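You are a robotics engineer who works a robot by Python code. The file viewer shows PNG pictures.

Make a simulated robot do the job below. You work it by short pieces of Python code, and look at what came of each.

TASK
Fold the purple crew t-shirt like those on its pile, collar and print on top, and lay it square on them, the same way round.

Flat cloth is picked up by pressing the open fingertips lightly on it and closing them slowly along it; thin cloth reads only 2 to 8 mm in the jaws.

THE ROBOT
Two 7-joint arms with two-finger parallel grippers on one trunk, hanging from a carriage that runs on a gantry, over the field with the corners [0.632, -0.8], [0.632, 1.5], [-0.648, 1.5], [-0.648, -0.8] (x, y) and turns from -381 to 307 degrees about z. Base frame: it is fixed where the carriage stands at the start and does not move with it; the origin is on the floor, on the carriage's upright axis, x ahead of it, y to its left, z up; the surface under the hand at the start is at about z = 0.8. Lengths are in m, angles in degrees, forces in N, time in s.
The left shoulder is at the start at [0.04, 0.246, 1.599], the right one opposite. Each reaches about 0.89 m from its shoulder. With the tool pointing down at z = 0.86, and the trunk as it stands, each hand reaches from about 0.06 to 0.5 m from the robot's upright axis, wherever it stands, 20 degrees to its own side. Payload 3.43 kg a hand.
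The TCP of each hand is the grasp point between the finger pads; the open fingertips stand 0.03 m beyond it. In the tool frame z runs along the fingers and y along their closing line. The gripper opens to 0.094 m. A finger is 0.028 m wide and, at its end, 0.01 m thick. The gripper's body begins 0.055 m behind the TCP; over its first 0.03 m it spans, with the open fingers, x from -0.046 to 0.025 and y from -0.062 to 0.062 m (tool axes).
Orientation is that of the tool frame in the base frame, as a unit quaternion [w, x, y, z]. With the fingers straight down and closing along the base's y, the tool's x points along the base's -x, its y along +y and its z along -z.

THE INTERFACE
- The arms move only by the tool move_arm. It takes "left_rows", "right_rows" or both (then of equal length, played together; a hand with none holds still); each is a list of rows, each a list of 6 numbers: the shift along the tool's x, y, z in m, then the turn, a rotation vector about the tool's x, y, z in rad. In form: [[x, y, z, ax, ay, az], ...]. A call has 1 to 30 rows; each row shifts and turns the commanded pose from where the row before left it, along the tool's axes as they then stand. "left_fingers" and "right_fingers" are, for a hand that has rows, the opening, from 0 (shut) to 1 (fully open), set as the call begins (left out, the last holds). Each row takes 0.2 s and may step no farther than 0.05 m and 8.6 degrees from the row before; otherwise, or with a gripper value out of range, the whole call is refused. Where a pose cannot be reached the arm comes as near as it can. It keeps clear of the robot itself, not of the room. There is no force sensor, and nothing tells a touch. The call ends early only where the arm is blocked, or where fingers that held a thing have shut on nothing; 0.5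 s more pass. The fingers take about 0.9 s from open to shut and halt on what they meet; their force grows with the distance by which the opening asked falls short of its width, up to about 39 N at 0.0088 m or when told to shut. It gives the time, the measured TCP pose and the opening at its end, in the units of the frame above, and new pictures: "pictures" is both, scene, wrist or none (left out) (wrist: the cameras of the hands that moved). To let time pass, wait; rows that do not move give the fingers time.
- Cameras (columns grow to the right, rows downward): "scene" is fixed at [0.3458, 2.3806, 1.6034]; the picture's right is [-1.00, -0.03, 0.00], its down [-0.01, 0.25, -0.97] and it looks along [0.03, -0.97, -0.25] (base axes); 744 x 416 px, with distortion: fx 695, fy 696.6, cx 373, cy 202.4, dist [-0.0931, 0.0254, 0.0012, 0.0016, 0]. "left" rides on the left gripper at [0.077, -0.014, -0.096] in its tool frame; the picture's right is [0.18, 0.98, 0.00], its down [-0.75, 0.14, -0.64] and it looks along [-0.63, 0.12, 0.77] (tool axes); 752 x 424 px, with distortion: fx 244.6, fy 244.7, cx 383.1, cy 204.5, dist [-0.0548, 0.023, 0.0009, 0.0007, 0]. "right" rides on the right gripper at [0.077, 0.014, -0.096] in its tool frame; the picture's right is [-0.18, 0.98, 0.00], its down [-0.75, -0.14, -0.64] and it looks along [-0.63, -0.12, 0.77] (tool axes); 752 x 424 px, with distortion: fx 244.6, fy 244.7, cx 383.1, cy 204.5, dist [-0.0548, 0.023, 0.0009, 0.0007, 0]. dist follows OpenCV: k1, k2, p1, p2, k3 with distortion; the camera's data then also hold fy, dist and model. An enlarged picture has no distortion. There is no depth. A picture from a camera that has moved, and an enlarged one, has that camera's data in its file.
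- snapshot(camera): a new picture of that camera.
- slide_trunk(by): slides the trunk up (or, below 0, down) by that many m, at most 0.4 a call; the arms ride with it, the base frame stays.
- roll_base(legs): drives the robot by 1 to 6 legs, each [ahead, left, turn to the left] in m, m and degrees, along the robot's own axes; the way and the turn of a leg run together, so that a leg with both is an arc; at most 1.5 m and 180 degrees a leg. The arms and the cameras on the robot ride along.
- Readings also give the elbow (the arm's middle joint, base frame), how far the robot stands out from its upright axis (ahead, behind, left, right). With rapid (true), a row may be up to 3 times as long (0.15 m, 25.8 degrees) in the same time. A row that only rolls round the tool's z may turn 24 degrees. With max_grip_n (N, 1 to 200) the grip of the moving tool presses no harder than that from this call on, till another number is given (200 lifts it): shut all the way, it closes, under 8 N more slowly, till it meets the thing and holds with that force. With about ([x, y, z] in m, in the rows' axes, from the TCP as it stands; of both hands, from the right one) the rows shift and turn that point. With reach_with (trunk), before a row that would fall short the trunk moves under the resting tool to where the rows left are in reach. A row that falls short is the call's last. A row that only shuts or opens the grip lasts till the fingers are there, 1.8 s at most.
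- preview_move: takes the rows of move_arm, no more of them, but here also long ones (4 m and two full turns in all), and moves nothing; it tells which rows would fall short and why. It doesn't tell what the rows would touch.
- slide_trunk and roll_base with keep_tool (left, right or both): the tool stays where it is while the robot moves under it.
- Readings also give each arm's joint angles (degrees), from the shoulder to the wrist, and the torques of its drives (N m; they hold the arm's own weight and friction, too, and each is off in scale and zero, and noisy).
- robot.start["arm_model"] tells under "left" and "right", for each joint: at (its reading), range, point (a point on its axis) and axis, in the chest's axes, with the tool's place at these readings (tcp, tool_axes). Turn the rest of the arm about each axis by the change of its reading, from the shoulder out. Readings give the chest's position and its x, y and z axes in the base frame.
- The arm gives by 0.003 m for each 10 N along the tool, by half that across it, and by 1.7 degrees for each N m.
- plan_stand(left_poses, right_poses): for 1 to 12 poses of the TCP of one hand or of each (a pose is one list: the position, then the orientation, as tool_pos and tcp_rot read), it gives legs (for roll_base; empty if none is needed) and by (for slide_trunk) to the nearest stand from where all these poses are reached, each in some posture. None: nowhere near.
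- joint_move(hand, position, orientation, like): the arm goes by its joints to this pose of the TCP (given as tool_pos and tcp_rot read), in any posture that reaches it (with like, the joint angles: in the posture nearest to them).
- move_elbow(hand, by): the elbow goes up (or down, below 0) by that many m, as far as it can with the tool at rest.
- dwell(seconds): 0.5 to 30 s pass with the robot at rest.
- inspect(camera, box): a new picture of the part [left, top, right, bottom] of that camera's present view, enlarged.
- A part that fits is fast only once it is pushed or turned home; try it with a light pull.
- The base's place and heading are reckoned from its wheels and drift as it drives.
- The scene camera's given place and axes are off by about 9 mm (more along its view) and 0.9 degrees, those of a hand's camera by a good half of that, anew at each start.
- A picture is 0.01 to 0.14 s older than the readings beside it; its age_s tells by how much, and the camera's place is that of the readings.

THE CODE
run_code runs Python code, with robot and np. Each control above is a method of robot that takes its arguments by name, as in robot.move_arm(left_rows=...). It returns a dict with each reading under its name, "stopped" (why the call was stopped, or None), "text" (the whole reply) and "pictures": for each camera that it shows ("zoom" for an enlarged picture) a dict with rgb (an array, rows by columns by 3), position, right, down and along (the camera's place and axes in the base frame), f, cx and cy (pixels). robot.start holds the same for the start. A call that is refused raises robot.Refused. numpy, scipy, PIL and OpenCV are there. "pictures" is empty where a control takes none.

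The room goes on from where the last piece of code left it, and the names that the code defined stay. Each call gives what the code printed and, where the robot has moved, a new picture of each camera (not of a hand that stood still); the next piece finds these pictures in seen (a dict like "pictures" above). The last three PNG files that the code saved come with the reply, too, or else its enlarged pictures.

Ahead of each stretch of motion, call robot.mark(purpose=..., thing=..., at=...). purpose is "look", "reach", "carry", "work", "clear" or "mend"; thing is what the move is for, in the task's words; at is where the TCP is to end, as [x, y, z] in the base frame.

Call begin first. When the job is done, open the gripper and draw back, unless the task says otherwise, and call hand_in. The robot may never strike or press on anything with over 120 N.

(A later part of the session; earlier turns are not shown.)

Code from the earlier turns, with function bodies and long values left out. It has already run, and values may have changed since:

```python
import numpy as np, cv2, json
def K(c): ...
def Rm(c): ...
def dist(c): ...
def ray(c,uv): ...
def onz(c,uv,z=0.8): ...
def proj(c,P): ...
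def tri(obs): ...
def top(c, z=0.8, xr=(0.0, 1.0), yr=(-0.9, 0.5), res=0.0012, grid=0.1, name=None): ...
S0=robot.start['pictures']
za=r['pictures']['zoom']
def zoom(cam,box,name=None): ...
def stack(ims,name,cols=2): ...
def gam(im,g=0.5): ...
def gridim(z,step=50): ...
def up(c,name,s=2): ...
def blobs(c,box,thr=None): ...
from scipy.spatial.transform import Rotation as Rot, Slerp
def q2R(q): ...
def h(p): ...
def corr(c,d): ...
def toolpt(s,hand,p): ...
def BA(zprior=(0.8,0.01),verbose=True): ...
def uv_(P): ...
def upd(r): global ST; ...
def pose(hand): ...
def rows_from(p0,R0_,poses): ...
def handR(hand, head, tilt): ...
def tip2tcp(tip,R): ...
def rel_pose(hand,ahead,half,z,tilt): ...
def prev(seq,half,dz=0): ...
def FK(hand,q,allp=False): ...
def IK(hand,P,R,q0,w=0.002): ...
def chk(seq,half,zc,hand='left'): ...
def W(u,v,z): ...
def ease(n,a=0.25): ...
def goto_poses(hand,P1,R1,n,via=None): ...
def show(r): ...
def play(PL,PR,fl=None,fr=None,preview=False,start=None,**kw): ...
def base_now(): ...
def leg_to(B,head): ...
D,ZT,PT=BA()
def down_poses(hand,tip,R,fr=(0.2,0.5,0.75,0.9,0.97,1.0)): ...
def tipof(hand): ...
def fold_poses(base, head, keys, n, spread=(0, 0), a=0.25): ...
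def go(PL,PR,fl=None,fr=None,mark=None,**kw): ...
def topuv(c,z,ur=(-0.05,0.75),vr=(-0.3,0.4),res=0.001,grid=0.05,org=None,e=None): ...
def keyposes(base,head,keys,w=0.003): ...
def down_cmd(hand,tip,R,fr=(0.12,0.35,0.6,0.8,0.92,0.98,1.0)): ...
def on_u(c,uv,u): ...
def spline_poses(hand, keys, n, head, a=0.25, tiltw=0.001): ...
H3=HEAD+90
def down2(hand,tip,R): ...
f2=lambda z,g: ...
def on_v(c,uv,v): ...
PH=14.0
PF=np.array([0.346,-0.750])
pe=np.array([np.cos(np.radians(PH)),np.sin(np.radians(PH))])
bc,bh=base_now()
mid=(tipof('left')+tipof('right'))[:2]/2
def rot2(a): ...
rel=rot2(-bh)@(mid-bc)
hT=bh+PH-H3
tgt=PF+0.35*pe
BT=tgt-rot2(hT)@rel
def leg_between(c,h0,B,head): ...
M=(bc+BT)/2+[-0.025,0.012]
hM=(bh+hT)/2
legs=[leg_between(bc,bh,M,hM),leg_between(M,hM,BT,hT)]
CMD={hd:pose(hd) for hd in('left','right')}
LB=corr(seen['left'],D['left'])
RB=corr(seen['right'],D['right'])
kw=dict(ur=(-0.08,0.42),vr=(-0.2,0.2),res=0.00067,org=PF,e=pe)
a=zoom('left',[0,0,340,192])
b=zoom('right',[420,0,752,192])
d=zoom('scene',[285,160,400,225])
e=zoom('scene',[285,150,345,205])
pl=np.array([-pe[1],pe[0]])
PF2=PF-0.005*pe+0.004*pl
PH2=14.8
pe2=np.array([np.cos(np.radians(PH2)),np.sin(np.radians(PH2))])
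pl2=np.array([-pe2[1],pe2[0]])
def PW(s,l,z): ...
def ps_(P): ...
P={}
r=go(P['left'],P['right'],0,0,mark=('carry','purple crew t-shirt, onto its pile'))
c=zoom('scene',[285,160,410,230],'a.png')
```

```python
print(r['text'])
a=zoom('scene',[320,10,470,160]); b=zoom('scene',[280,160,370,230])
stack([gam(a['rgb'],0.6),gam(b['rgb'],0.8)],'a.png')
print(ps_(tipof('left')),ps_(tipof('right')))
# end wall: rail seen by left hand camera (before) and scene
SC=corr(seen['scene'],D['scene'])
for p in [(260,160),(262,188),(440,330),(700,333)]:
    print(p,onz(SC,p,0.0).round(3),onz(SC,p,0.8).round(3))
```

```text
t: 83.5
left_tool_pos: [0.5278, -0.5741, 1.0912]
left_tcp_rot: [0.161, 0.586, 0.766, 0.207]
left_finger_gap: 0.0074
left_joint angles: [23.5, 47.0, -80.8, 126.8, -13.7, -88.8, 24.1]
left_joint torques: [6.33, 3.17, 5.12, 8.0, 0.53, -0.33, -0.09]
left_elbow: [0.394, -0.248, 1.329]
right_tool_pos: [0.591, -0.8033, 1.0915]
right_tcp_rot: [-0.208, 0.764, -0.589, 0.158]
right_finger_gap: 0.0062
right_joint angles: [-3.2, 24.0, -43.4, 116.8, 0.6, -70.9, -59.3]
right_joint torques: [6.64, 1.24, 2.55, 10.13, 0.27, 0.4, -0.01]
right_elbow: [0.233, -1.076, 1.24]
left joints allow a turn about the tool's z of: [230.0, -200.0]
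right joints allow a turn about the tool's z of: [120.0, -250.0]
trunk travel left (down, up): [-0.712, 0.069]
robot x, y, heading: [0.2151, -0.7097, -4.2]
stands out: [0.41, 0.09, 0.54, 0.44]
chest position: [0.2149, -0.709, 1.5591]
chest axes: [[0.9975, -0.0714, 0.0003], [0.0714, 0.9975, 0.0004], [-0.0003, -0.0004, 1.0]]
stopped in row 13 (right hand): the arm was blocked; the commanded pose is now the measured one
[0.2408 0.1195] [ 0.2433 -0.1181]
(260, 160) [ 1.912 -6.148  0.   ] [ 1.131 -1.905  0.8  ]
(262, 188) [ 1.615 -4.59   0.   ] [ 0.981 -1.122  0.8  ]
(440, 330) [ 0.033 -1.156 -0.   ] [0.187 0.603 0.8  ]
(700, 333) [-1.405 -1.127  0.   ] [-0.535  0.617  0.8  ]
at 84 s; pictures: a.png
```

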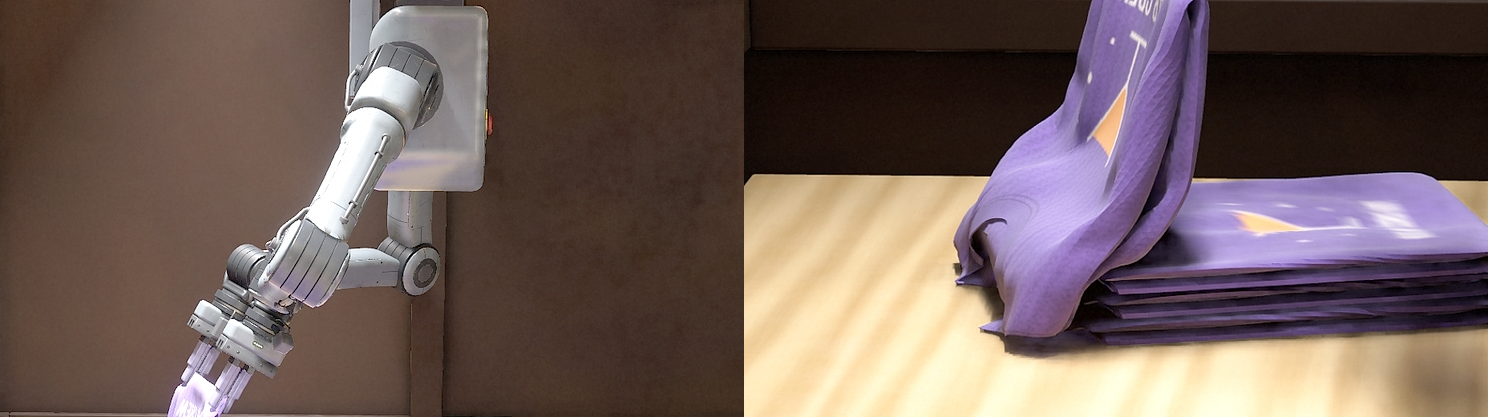

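```python
a=zoom('left',[290,25,440,150]);b=zoom('right',[340,20,490,150]);d=zoom('scene',[290,170,345,225]);e=zoom('scene',[295,135,365,195])
stack([gam(a['rgb'],0.65),gam(b['rgb'],0.65),gam(d['rgb'],0.65),gam(e['rgb'],0.65)],'a.png')
# preview the rest of the lay as if the base stood elsewhere
def as_if(Pl,Bn,hn):
    bc,bh=base_now(); Rz=Rot.from_euler('z',bh-hn,degrees=True).as_matrix()
    return [(Rz@(p-np.array([*Bn,0]))+np.array([*bc,0]),Rz@R) for p,R in Pl]
def layposes(keys):
    return [[(tip2tcp(PW(s,l,z),handR(hd,PH2,t)),handR(hd,PH2,t)) for s,z,t in keys] for hd,l in(('left',0.12),('right',-0.12))]
keys=[(0.242,1.065,30),(0.19,1.02,34),(0.08,0.92,42),(0.027,0.874,45),(0.002,0.899,45),(-0.03,0.95,40),(-0.05,1.02,25)]
for Bn,hn in [((0.08,-0.57),-5),((0.08,-0.55),-12),((0.05,-0.60),-5),((0.10,-0.52),-15)]:
    A_,B_=layposes(keys); print(Bn,hn); play(as_if(A_,Bn,hn),as_if(B_,Bn,hn),preview=True,start=CMD)
```

```text
(0.08, -0.57) -5
left_rows 7 max step 0.189 15.0
right_rows 7 max step 0.192 15.0
every row is in reach
(0.08, -0.55) -12
left_rows 7 max step 0.166 15.0
right_rows 7 max step 0.187 15.0
every row is in reach
(0.05, -0.6) -5
left_rows 7 max step 0.194 15.0
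right_rows 7 max step 0.196 15.0
every row is in reach
(0.1, -0.52) -15
left_rows 7 max step 0.159 15.0
right_rows 7 max step 0.185 15.0
every row is in reach
at 84 s; pictures: scene, a.png
```

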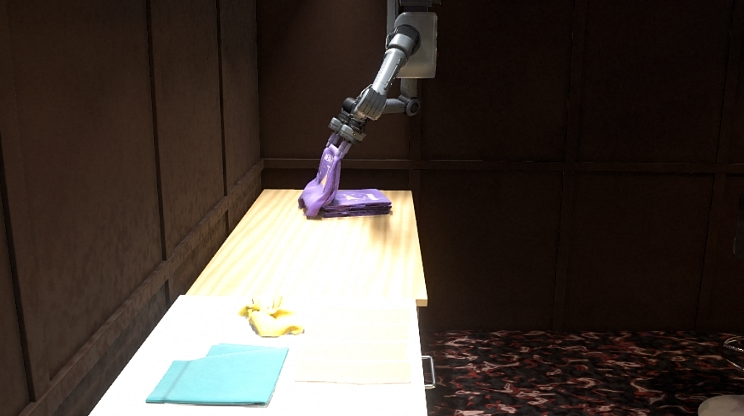

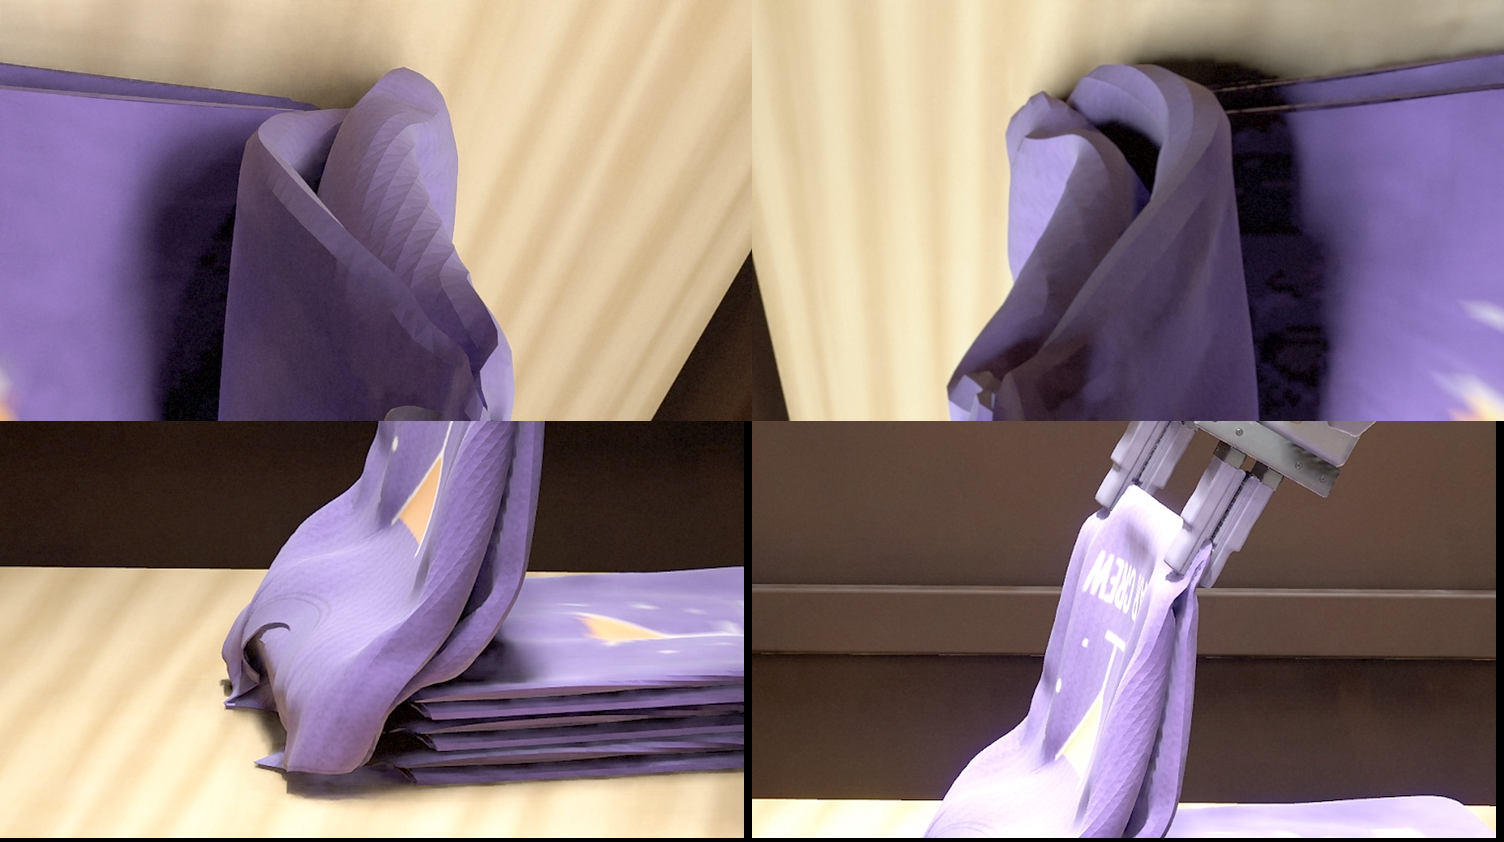

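```python
bc,bh=base_now(); M=bc+[-0.005,0.05]
legs=[leg_between(bc,bh,M,bh),leg_between(M,bh,np.array([0.08,-0.55]),-11)]; print(legs)
robot.mark(purpose='mend',thing='purple crew t-shirt held still; right elbow clear of the wall',at=[float(a) for a in pose('left')[0]])
r=upd(robot.roll_base(legs=legs,keep_tool='both')); show(r); print(r['stands out'],r['left_elbow'],r['right_elbow'],base_now())
CMD={hd:pose(hd) for hd in('left','right')}
print(ps_(tipof('left')),ps_(tipof('right')))
LC=corr(robot.snapshot(camera='left')['pictures']['left'],D['left']);RC=corr(robot.snapshot(camera='right')['pictures']['right'],D['right'])
kw=dict(ur=(-0.08,0.42),vr=(-0.2,0.2),res=0.00067,org=PF2,e=pe2)
stack([topuv(LC,0.85,**kw),topuv(RC,0.85,**kw)],'a.png')
```

```text
[[-0.008557054146309015, 0.04951542006624947, 0.0], [-0.14317753407334416, 0.09104965694200635, -6.905811140568871]]
t 89.7 stopped None base [0.0801, -0.5469, -10.9] chest [0.0777, -0.5516, 1.5593]
left tip [ 0.5402 -0.5708  1.0656] gap 0.0074 q [23.1, 20.0, -61.2, 100.8, -12.3, -92.0, 7.8] tau [11.27, -3.03, 5.2, 7.89, 0.42, -0.06, -0.02]
right tip [ 0.6041 -0.7997  1.0657] gap 0.0062 q [9.6, 5.7, -6.1, 91.2, -40.6, -65.2, -66.4] tau [16.37, 0.77, 1.04, 10.12, 0.25, 0.49, 0.03]
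[0.58, 0.09, 0.41, 0.33] [0.3199, -0.256, 1.264] [0.15, -0.8469, 1.232] (array([ 0.0777, -0.5516]), np.float64(-10.882930176906486))
[0.2385 0.1195] [ 0.2418 -0.118 ]
at 90 s; pictures: scene, a.png
```

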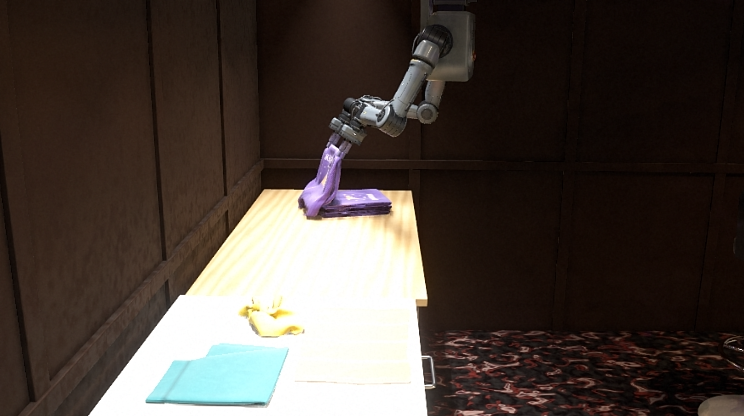

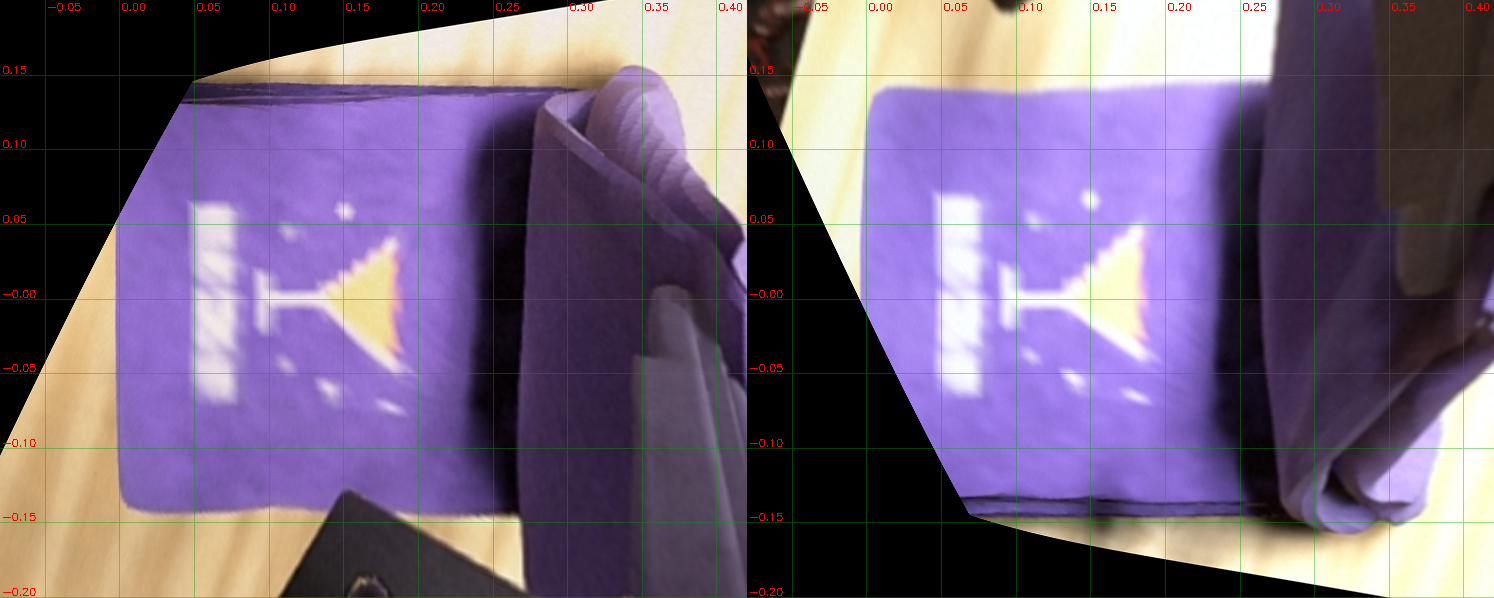

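```python
P={}
for hd,l in(('left',0.12),('right',-0.12)):
    t0=CMD[hd][0]+0.03*CMD[hd][1][:,2]
    keys=[(t0,30.3),(PW(0.16,l,1.003),36),(PW(0.075,l,0.922),42),(PW(0.027,l,0.875),45)]
    P[hd]=spline_poses(hd,keys,18,PH2,a=0.2,tiltw=0)
r=go(P['left'],P['right'],0,0,mark=('carry','purple crew t-shirt, onto its pile')); print(r['right_elbow'],r['left_elbow'])
c=zoom('scene',[285,160,410,230],'a.png')
LD=corr(seen['left'],D['left'])
```

```text
left_rows 18 max step 0.019 1.1
right_rows 18 max step 0.02 1.0
every row is in reach
t 94.1 stopped None base [0.0801, -0.5469, -10.9] chest [0.0778, -0.5514, 1.5597]
left tip [ 0.3359 -0.6245  0.875 ] gap 0.0071 q [27.6, -5.2, -121.0, 61.8, 3.7, -88.7, 47.7] tau [6.1, -8.32, 4.08, 5.93, 0.36, -0.53, -0.07]
right tip [ 0.3967 -0.8565  0.8749] gap 0.0062 q [-22.0, 17.9, -6.9, 82.2, -18.9, -10.3, -85.1] tau [2.86, 6.03, 1.77, 8.08, 0.07, 0.5, 0.01]
left err mm [ 0.3 -0.1  0.1]
right err mm [-0.2 -0.1 -0.1]
[-0.039, -0.882, 1.248] [0.291, -0.4, 1.255]
at 94 s; pictures: scene, right, left, a.png
```

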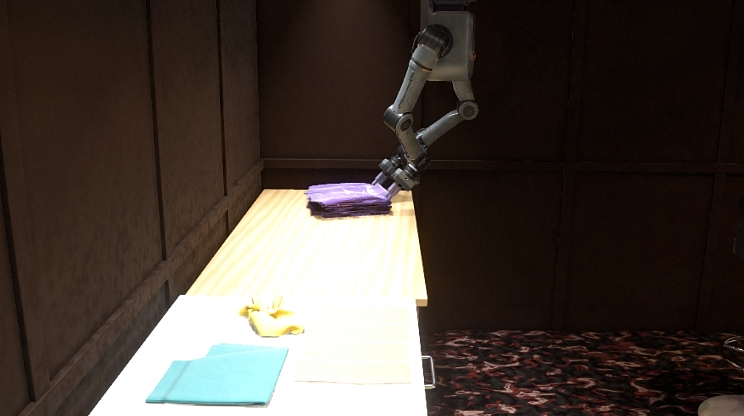

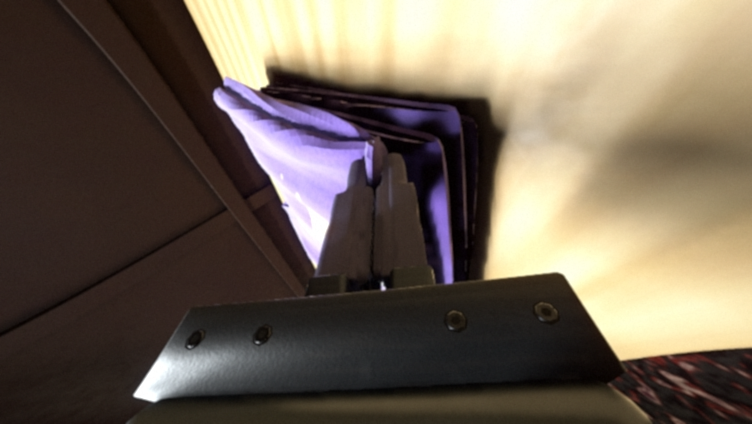

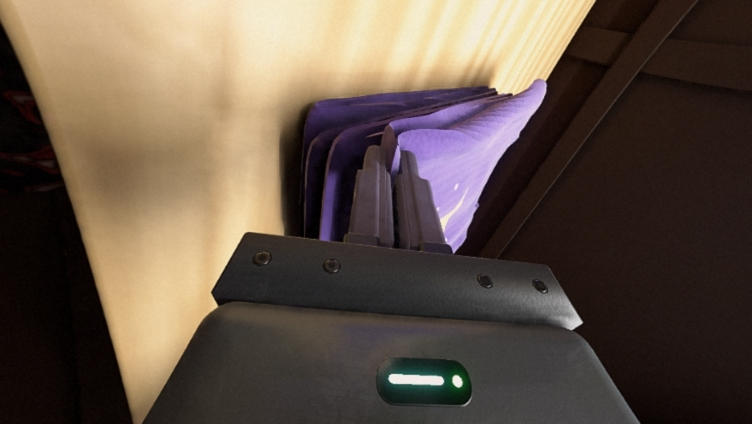

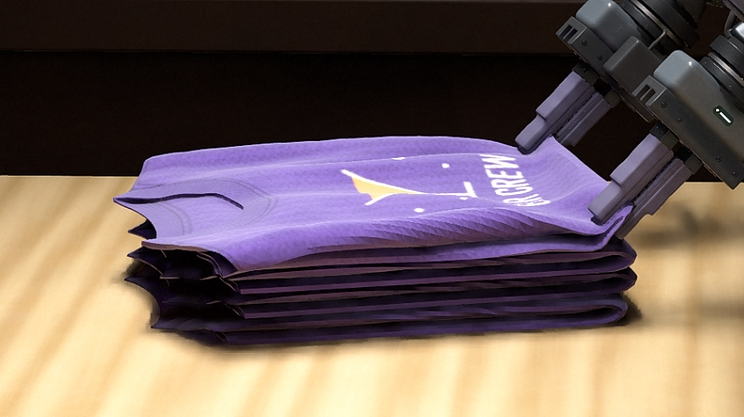

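```python
a=zoom('left',[290,65,560,215]);b=zoom('right',[200,55,500,220]);d=zoom('scene',[298,178,350,222]);e=zoom('scene',[350,175,402,220])
stack([gam(a['rgb'],0.65),gam(b['rgb'],0.65),gam(d['rgb'],0.65),gam(e['rgb'],0.65)],'a.png')
```

```text
at 96 s; pictures: a.png
```

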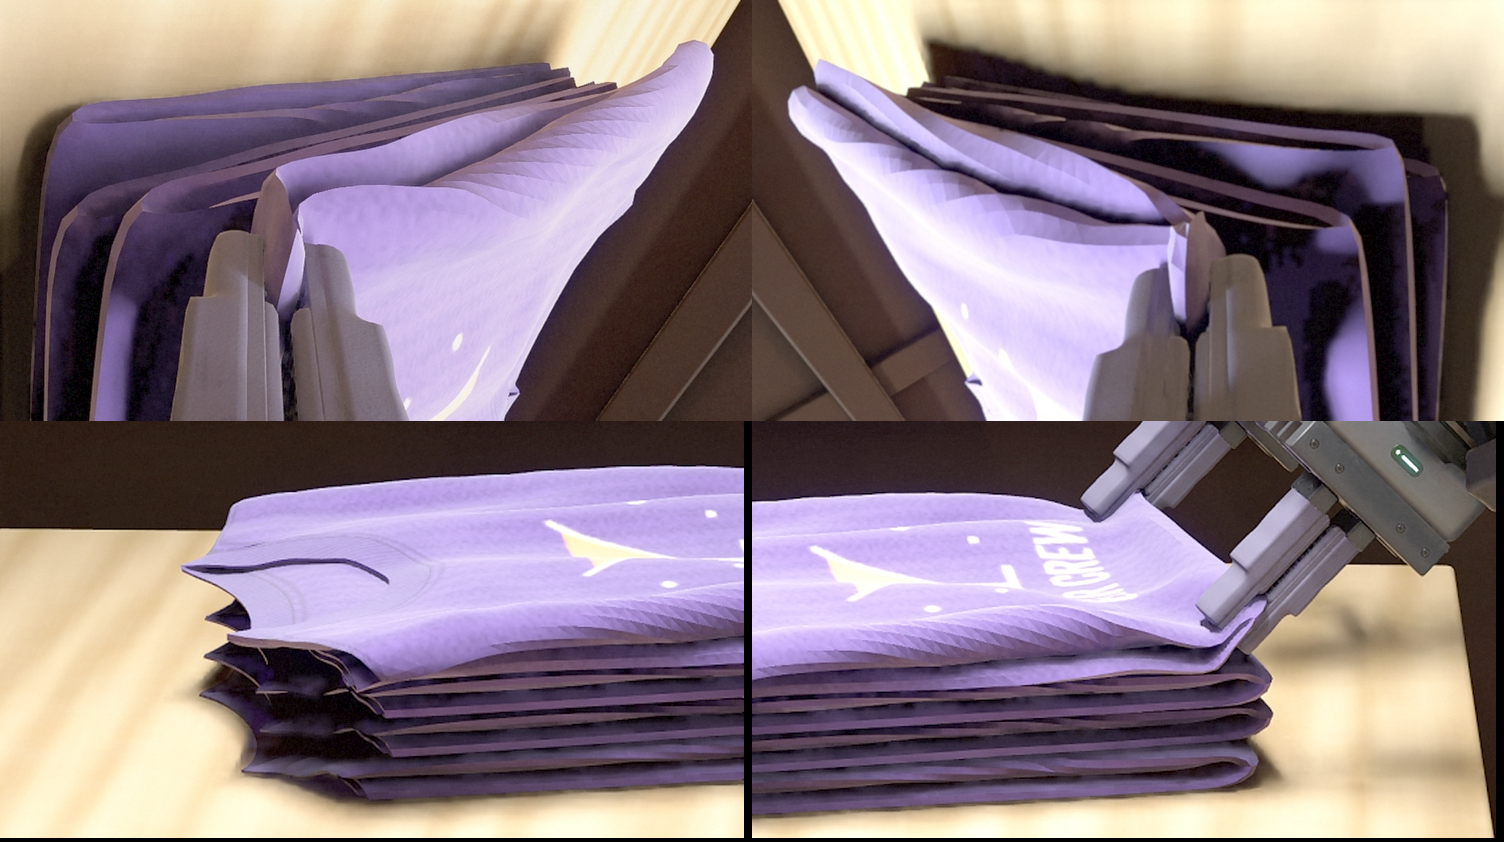

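```python
P={}
for hd,l in(('left',0.12),('right',-0.12)):
    t0=CMD[hd][0]+0.03*CMD[hd][1][:,2]
    keys=[(t0,45),(PW(0.0,l,0.901),45),(PW(-0.022,l,0.93),43)]
    P[hd]=[CMD[hd]]*2+spline_poses(hd,keys,6,PH2,a=0.3,tiltw=0)
r=go(P['left'],P['right'],0.3,0.3,mark=('clear','purple crew t-shirt, on its pile')); print(r['right_elbow'],r['left_elbow'])
c=zoom('scene',[285,160,410,230],'a.png')
```

```text
left_rows 8 max step 0.016 1.0
right_rows 8 max step 0.016 1.0
every row is in reach
t 100.7 stopped None base [0.0801, -0.5469, -10.9] chest [0.0776, -0.5514, 1.5593]
left tip [ 0.2879 -0.637   0.93  ] gap 0.0282 q [28.6, -3.8, -120.1, 75.9, 3.8, -99.9, 46.6] tau [4.49, -9.29, 4.26, 6.36, 0.38, -0.57, 0.06]
right tip [ 0.3492 -0.8689  0.9299] gap 0.0282 q [-33.8, 21.7, -1.5, 99.1, -21.3, -16.3, -80.3] tau [-0.62, 6.17, 2.18, 8.37, 0.17, 0.72, -0.05]
left err mm [-0.5 -0.  -0.1]
right err mm [-0.4 -0.  -0.1]
[-0.1, -0.895, 1.28] [0.298, -0.394, 1.256]
at 101 s; pictures: scene, right, left, a.png
```

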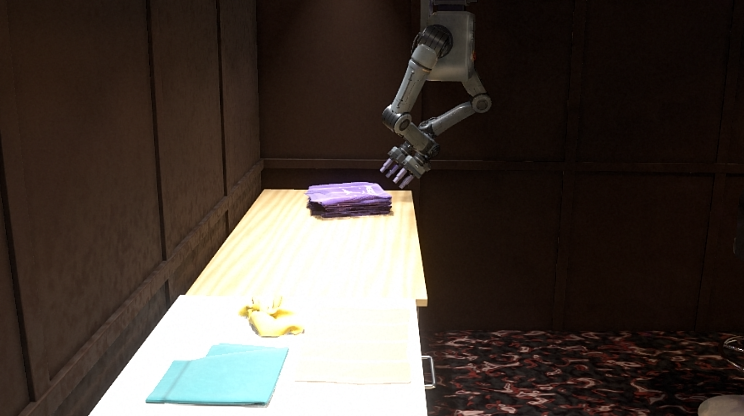

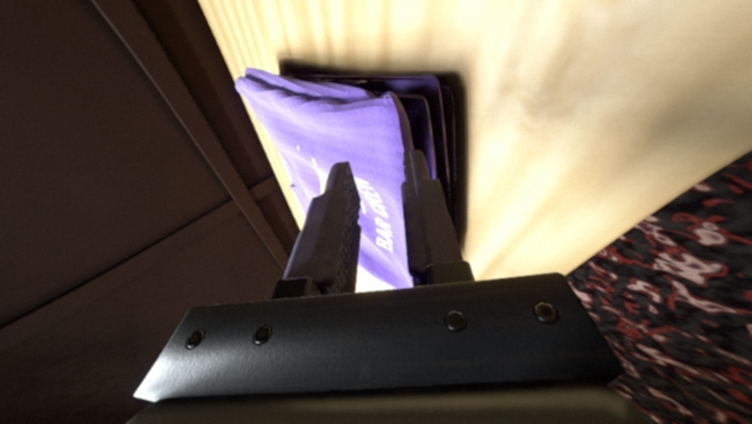

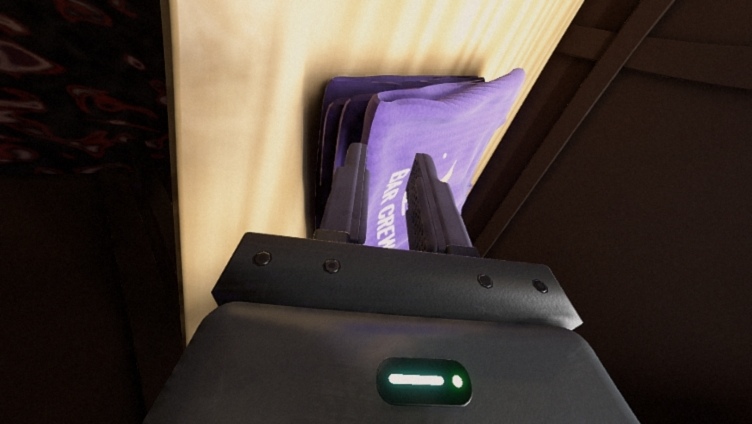

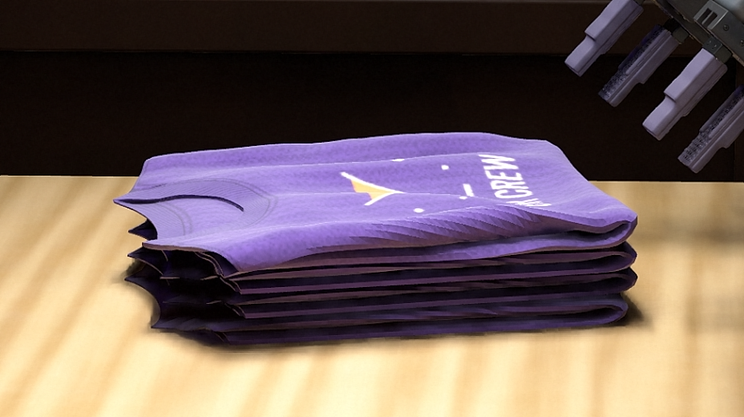

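```python
P={}
for hd,l,l1 in(('left',0.12,0.20),('right',-0.12,-0.10)):
    t0=CMD[hd][0]+0.03*CMD[hd][1][:,2]
    keys=[(t0,43),(PW(-0.03,(l+l1)/2,1.0),32),(PW(-0.02,l1,1.09),18)]
    P[hd]=spline_poses(hd,keys,9,PH2,a=0.3,tiltw=0)
r=go(P['left'],P['right'],1,1,mark=('clear','purple crew t-shirt, on its pile')); print(r['right_elbow'],r['left_elbow'])
LE=corr(robot.snapshot(camera='left')['pictures']['left'],D['left']);RE=corr(robot.snapshot(camera='right')['pictures']['right'],D['right'])
kw=dict(ur=(-0.08,0.42),vr=(-0.2,0.2),res=0.00067,org=PF2,e=pe2)
stack([topuv(LE,0.872,**kw),topuv(RE,0.872,**kw)],'a.png')
c=zoom('scene',[295,170,405,230],'b.png')
```

```text
left_rows 9 max step 0.027 3.7
right_rows 9 max step 0.025 3.6
every row is in reach
t 103.1 stopped None base [0.08, -0.5469, -10.9] chest [0.0775, -0.5514, 1.5592]
left tip [ 0.2693 -0.5591  1.0899] gap 0.0939 q [20.2, 24.6, -93.1, 127.0, 8.1, -109.8, 19.3] tau [4.91, -2.82, 3.18, 8.49, 0.03, -0.21, 0.03]
right tip [ 0.346  -0.8492  1.0903] gap 0.0939 q [-10.6, 41.3, -9.7, 129.0, -82.7, -53.0, 0.4] tau [6.33, 8.72, 4.21, 6.68, 0.46, 0.05, -0.06]
left err mm [-0.5  0.1 -0.1]
right err mm [-0.5 -0.1  0.3]
[0.012, -1.013, 1.3] [0.292, -0.227, 1.257]
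at 103 s; pictures: scene, right, left, a.png, b.png
```

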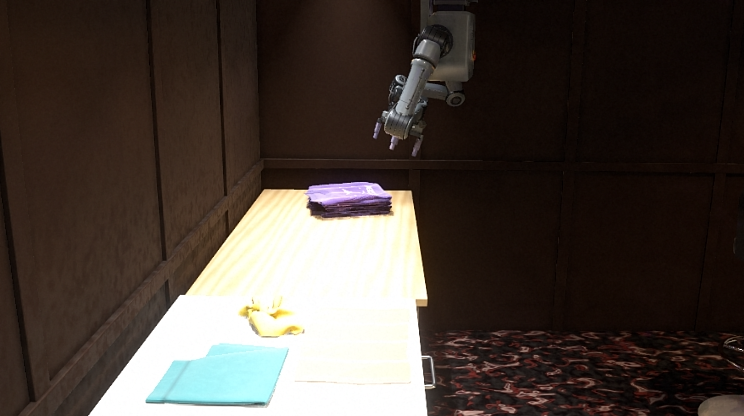

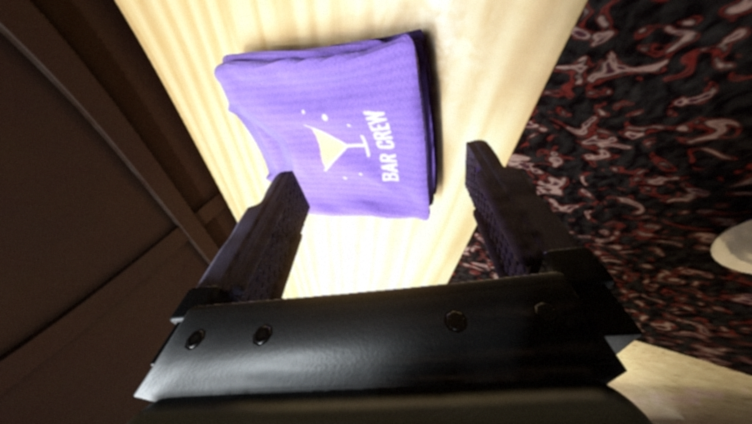

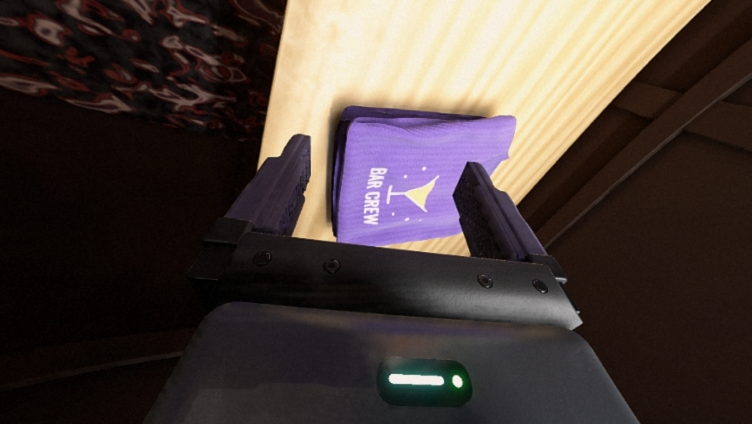

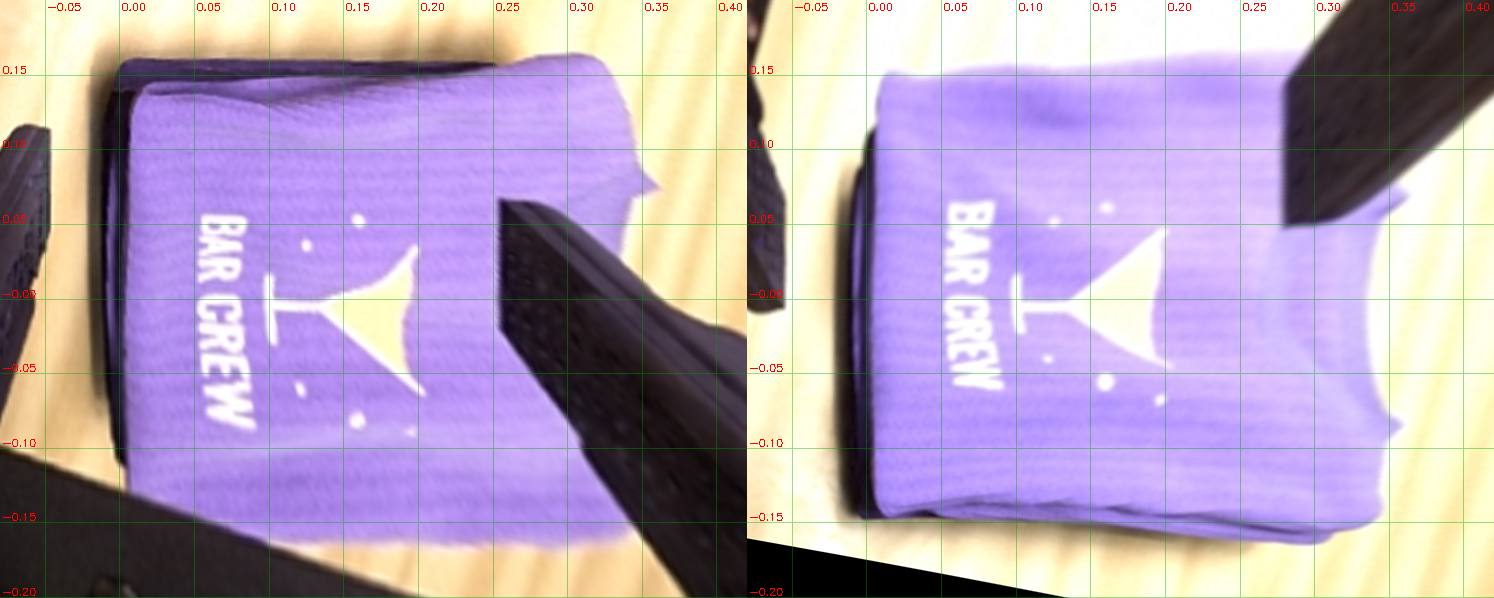

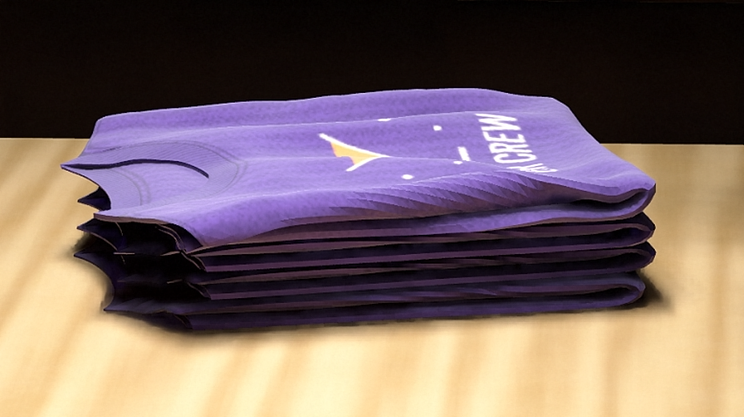

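```python
a=zoom('left',[320,90,530,255]);b=zoom('right',[200,15,460,230])
stack([gam(a['rgb'],0.8),gam(b['rgb'],0.8)],'a.png')
Lr=robot.snapshot(camera='left')['pictures']['left'];Rr=robot.snapshot(camera='right')['pictures']['right']
print(blobs(Lr,[385,155,445,230]));print(blobs(Rr,[295,105,370,190]))
s=robot.snapshot(camera='scene')['pictures']['scene']
stack([S0['scene']['rgb'],s['rgb']],'b.png')
cE=corr(c,D['scene'])
def on_l(c,uv,l):
    d_=ray(c,uv); o=np.array(c['position']); t=(l-(o[:2]-PF2)@pl2)/(d_[:2]@pl2); P=o+t*d_; return ps_(P),P[2].round(4)
for n,p,l in [('far bump',(440,88),-0.10),('near bump',(480,175),0.115),('col far',(60,165),-0.08),('col near',(93,215),0.075),('fold near',(656,183),0.14),('pile fold',(654,228),0.14),('pile col',(78,200),-0.075)]: print(n,on_l(cE,p,l))
p0=zoom('scene',[290,175,414,245]); stack([za['rgb'],p0['rgb']],'c.png')
```

```text
[(np.float64(385.5), np.float64(169.8), 10), (np.float64(423.6), np.float64(168.2), 12), (np.float64(405.0), np.float64(176.0), 9), (np.float64(430.3), np.float64(184.4), 101), (np.float64(397.6), np.float64(193.5), 166), (np.float64(421.7), np.float64(205.4), 60), (np.float64(392.5), np.float64(213.5), 8), (np.float64(406.4), np.float64(218.8), 14), (np.float64(419.9), np.float64(219.6), 4)]
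[(np.float64(302.7), np.float64(111.2), 17), (np.float64(366.6), np.float64(113.6), 48), (np.float64(324.3), np.float64(116.8), 36), (np.float64(315.4), np.float64(130.6), 89), (np.float64(348.3), np.float64(125.0), 11), (np.float64(368.7), np.float64(124.5), 7), (np.float64(358.9), np.float64(145.1), 187), (np.float64(326.2), np.float64(165.5), 61), (np.float64(360.2), np.float64(173.8), 9), (np.float64(344.5), np.float64(177.5), 10)]
far bump (array([ 0.0972, -0.1   ]), np.float64(0.9017))
near bump (array([0.1189, 0.115 ]), np.float64(0.8908))
col far (array([ 0.3675, -0.08  ]), np.float64(0.8654))
col near (array([0.3682, 0.075 ]), np.float64(0.868))
fold near (array([0.0063, 0.14  ]), np.float64(0.8852))
pile fold (array([0.0074, 0.14  ]), np.float64(0.8549))
pile col (array([ 0.3563, -0.075 ]), np.float64(0.8414))
at 103 s; pictures: a.png, b.png, c.png
```

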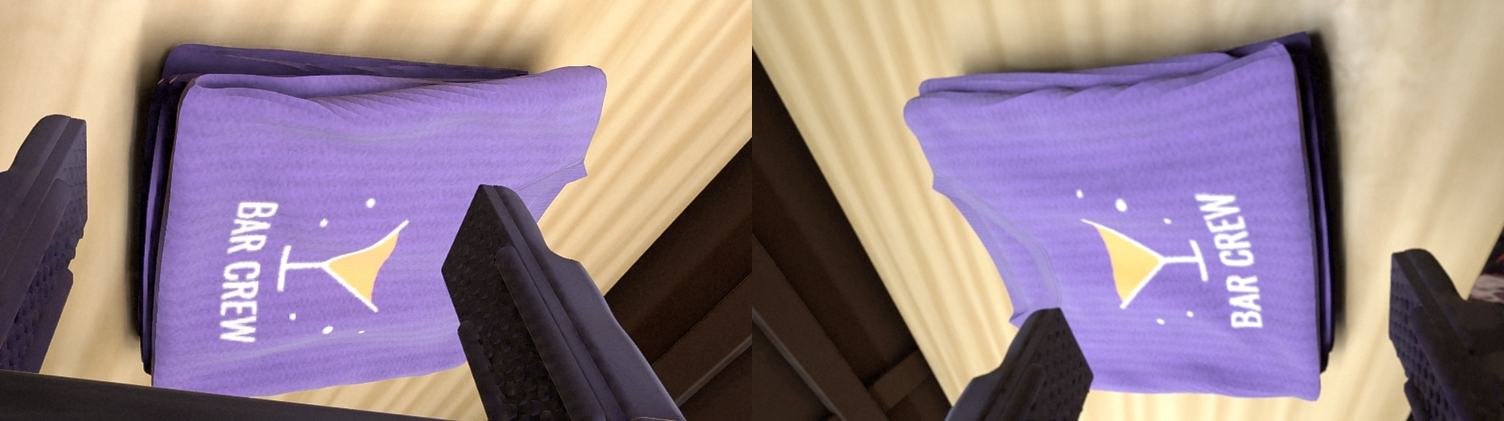

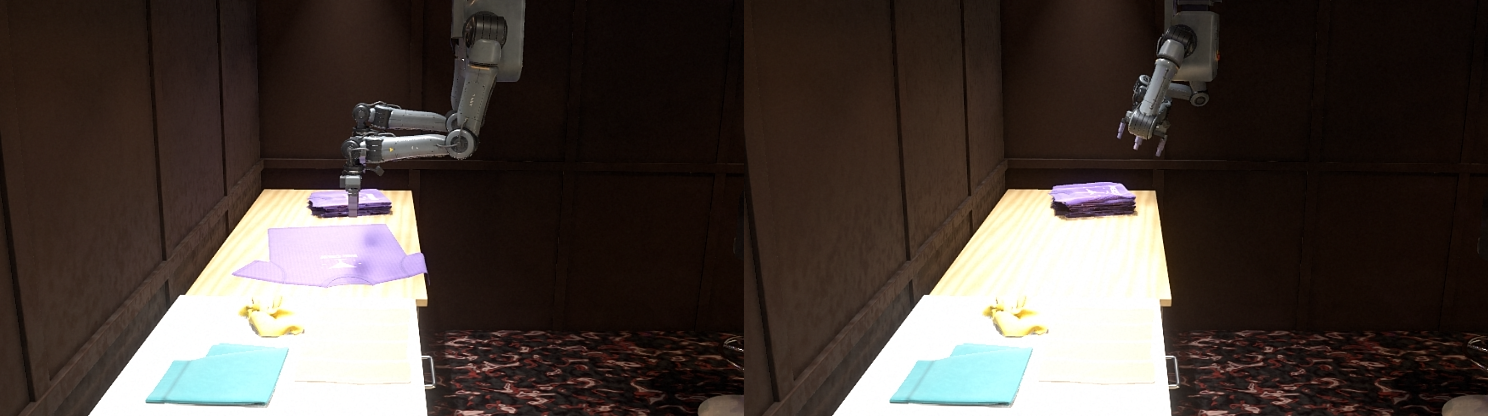

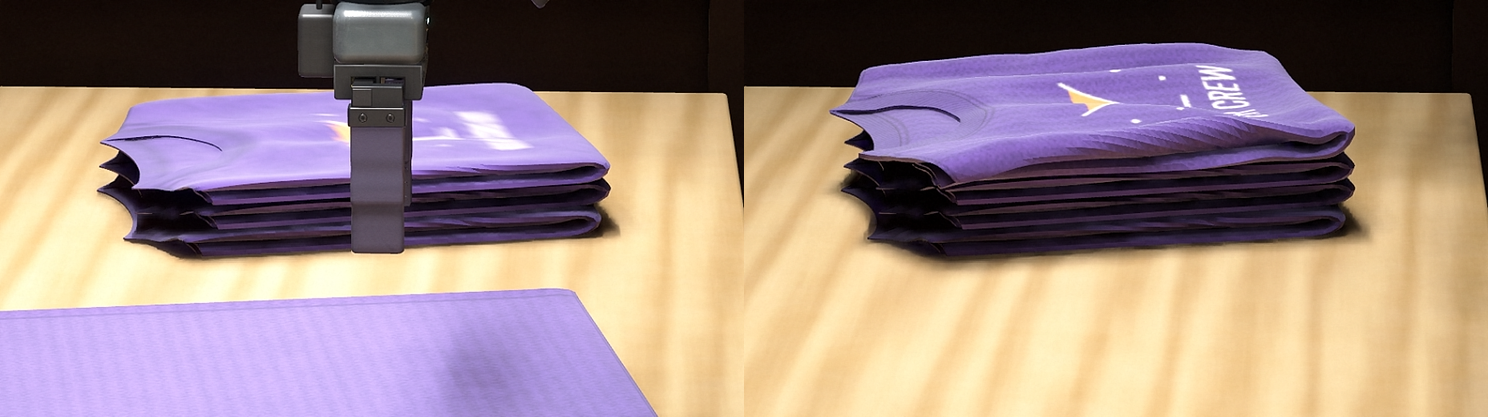

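Request:
hand_in()

```text
Handed in.
```

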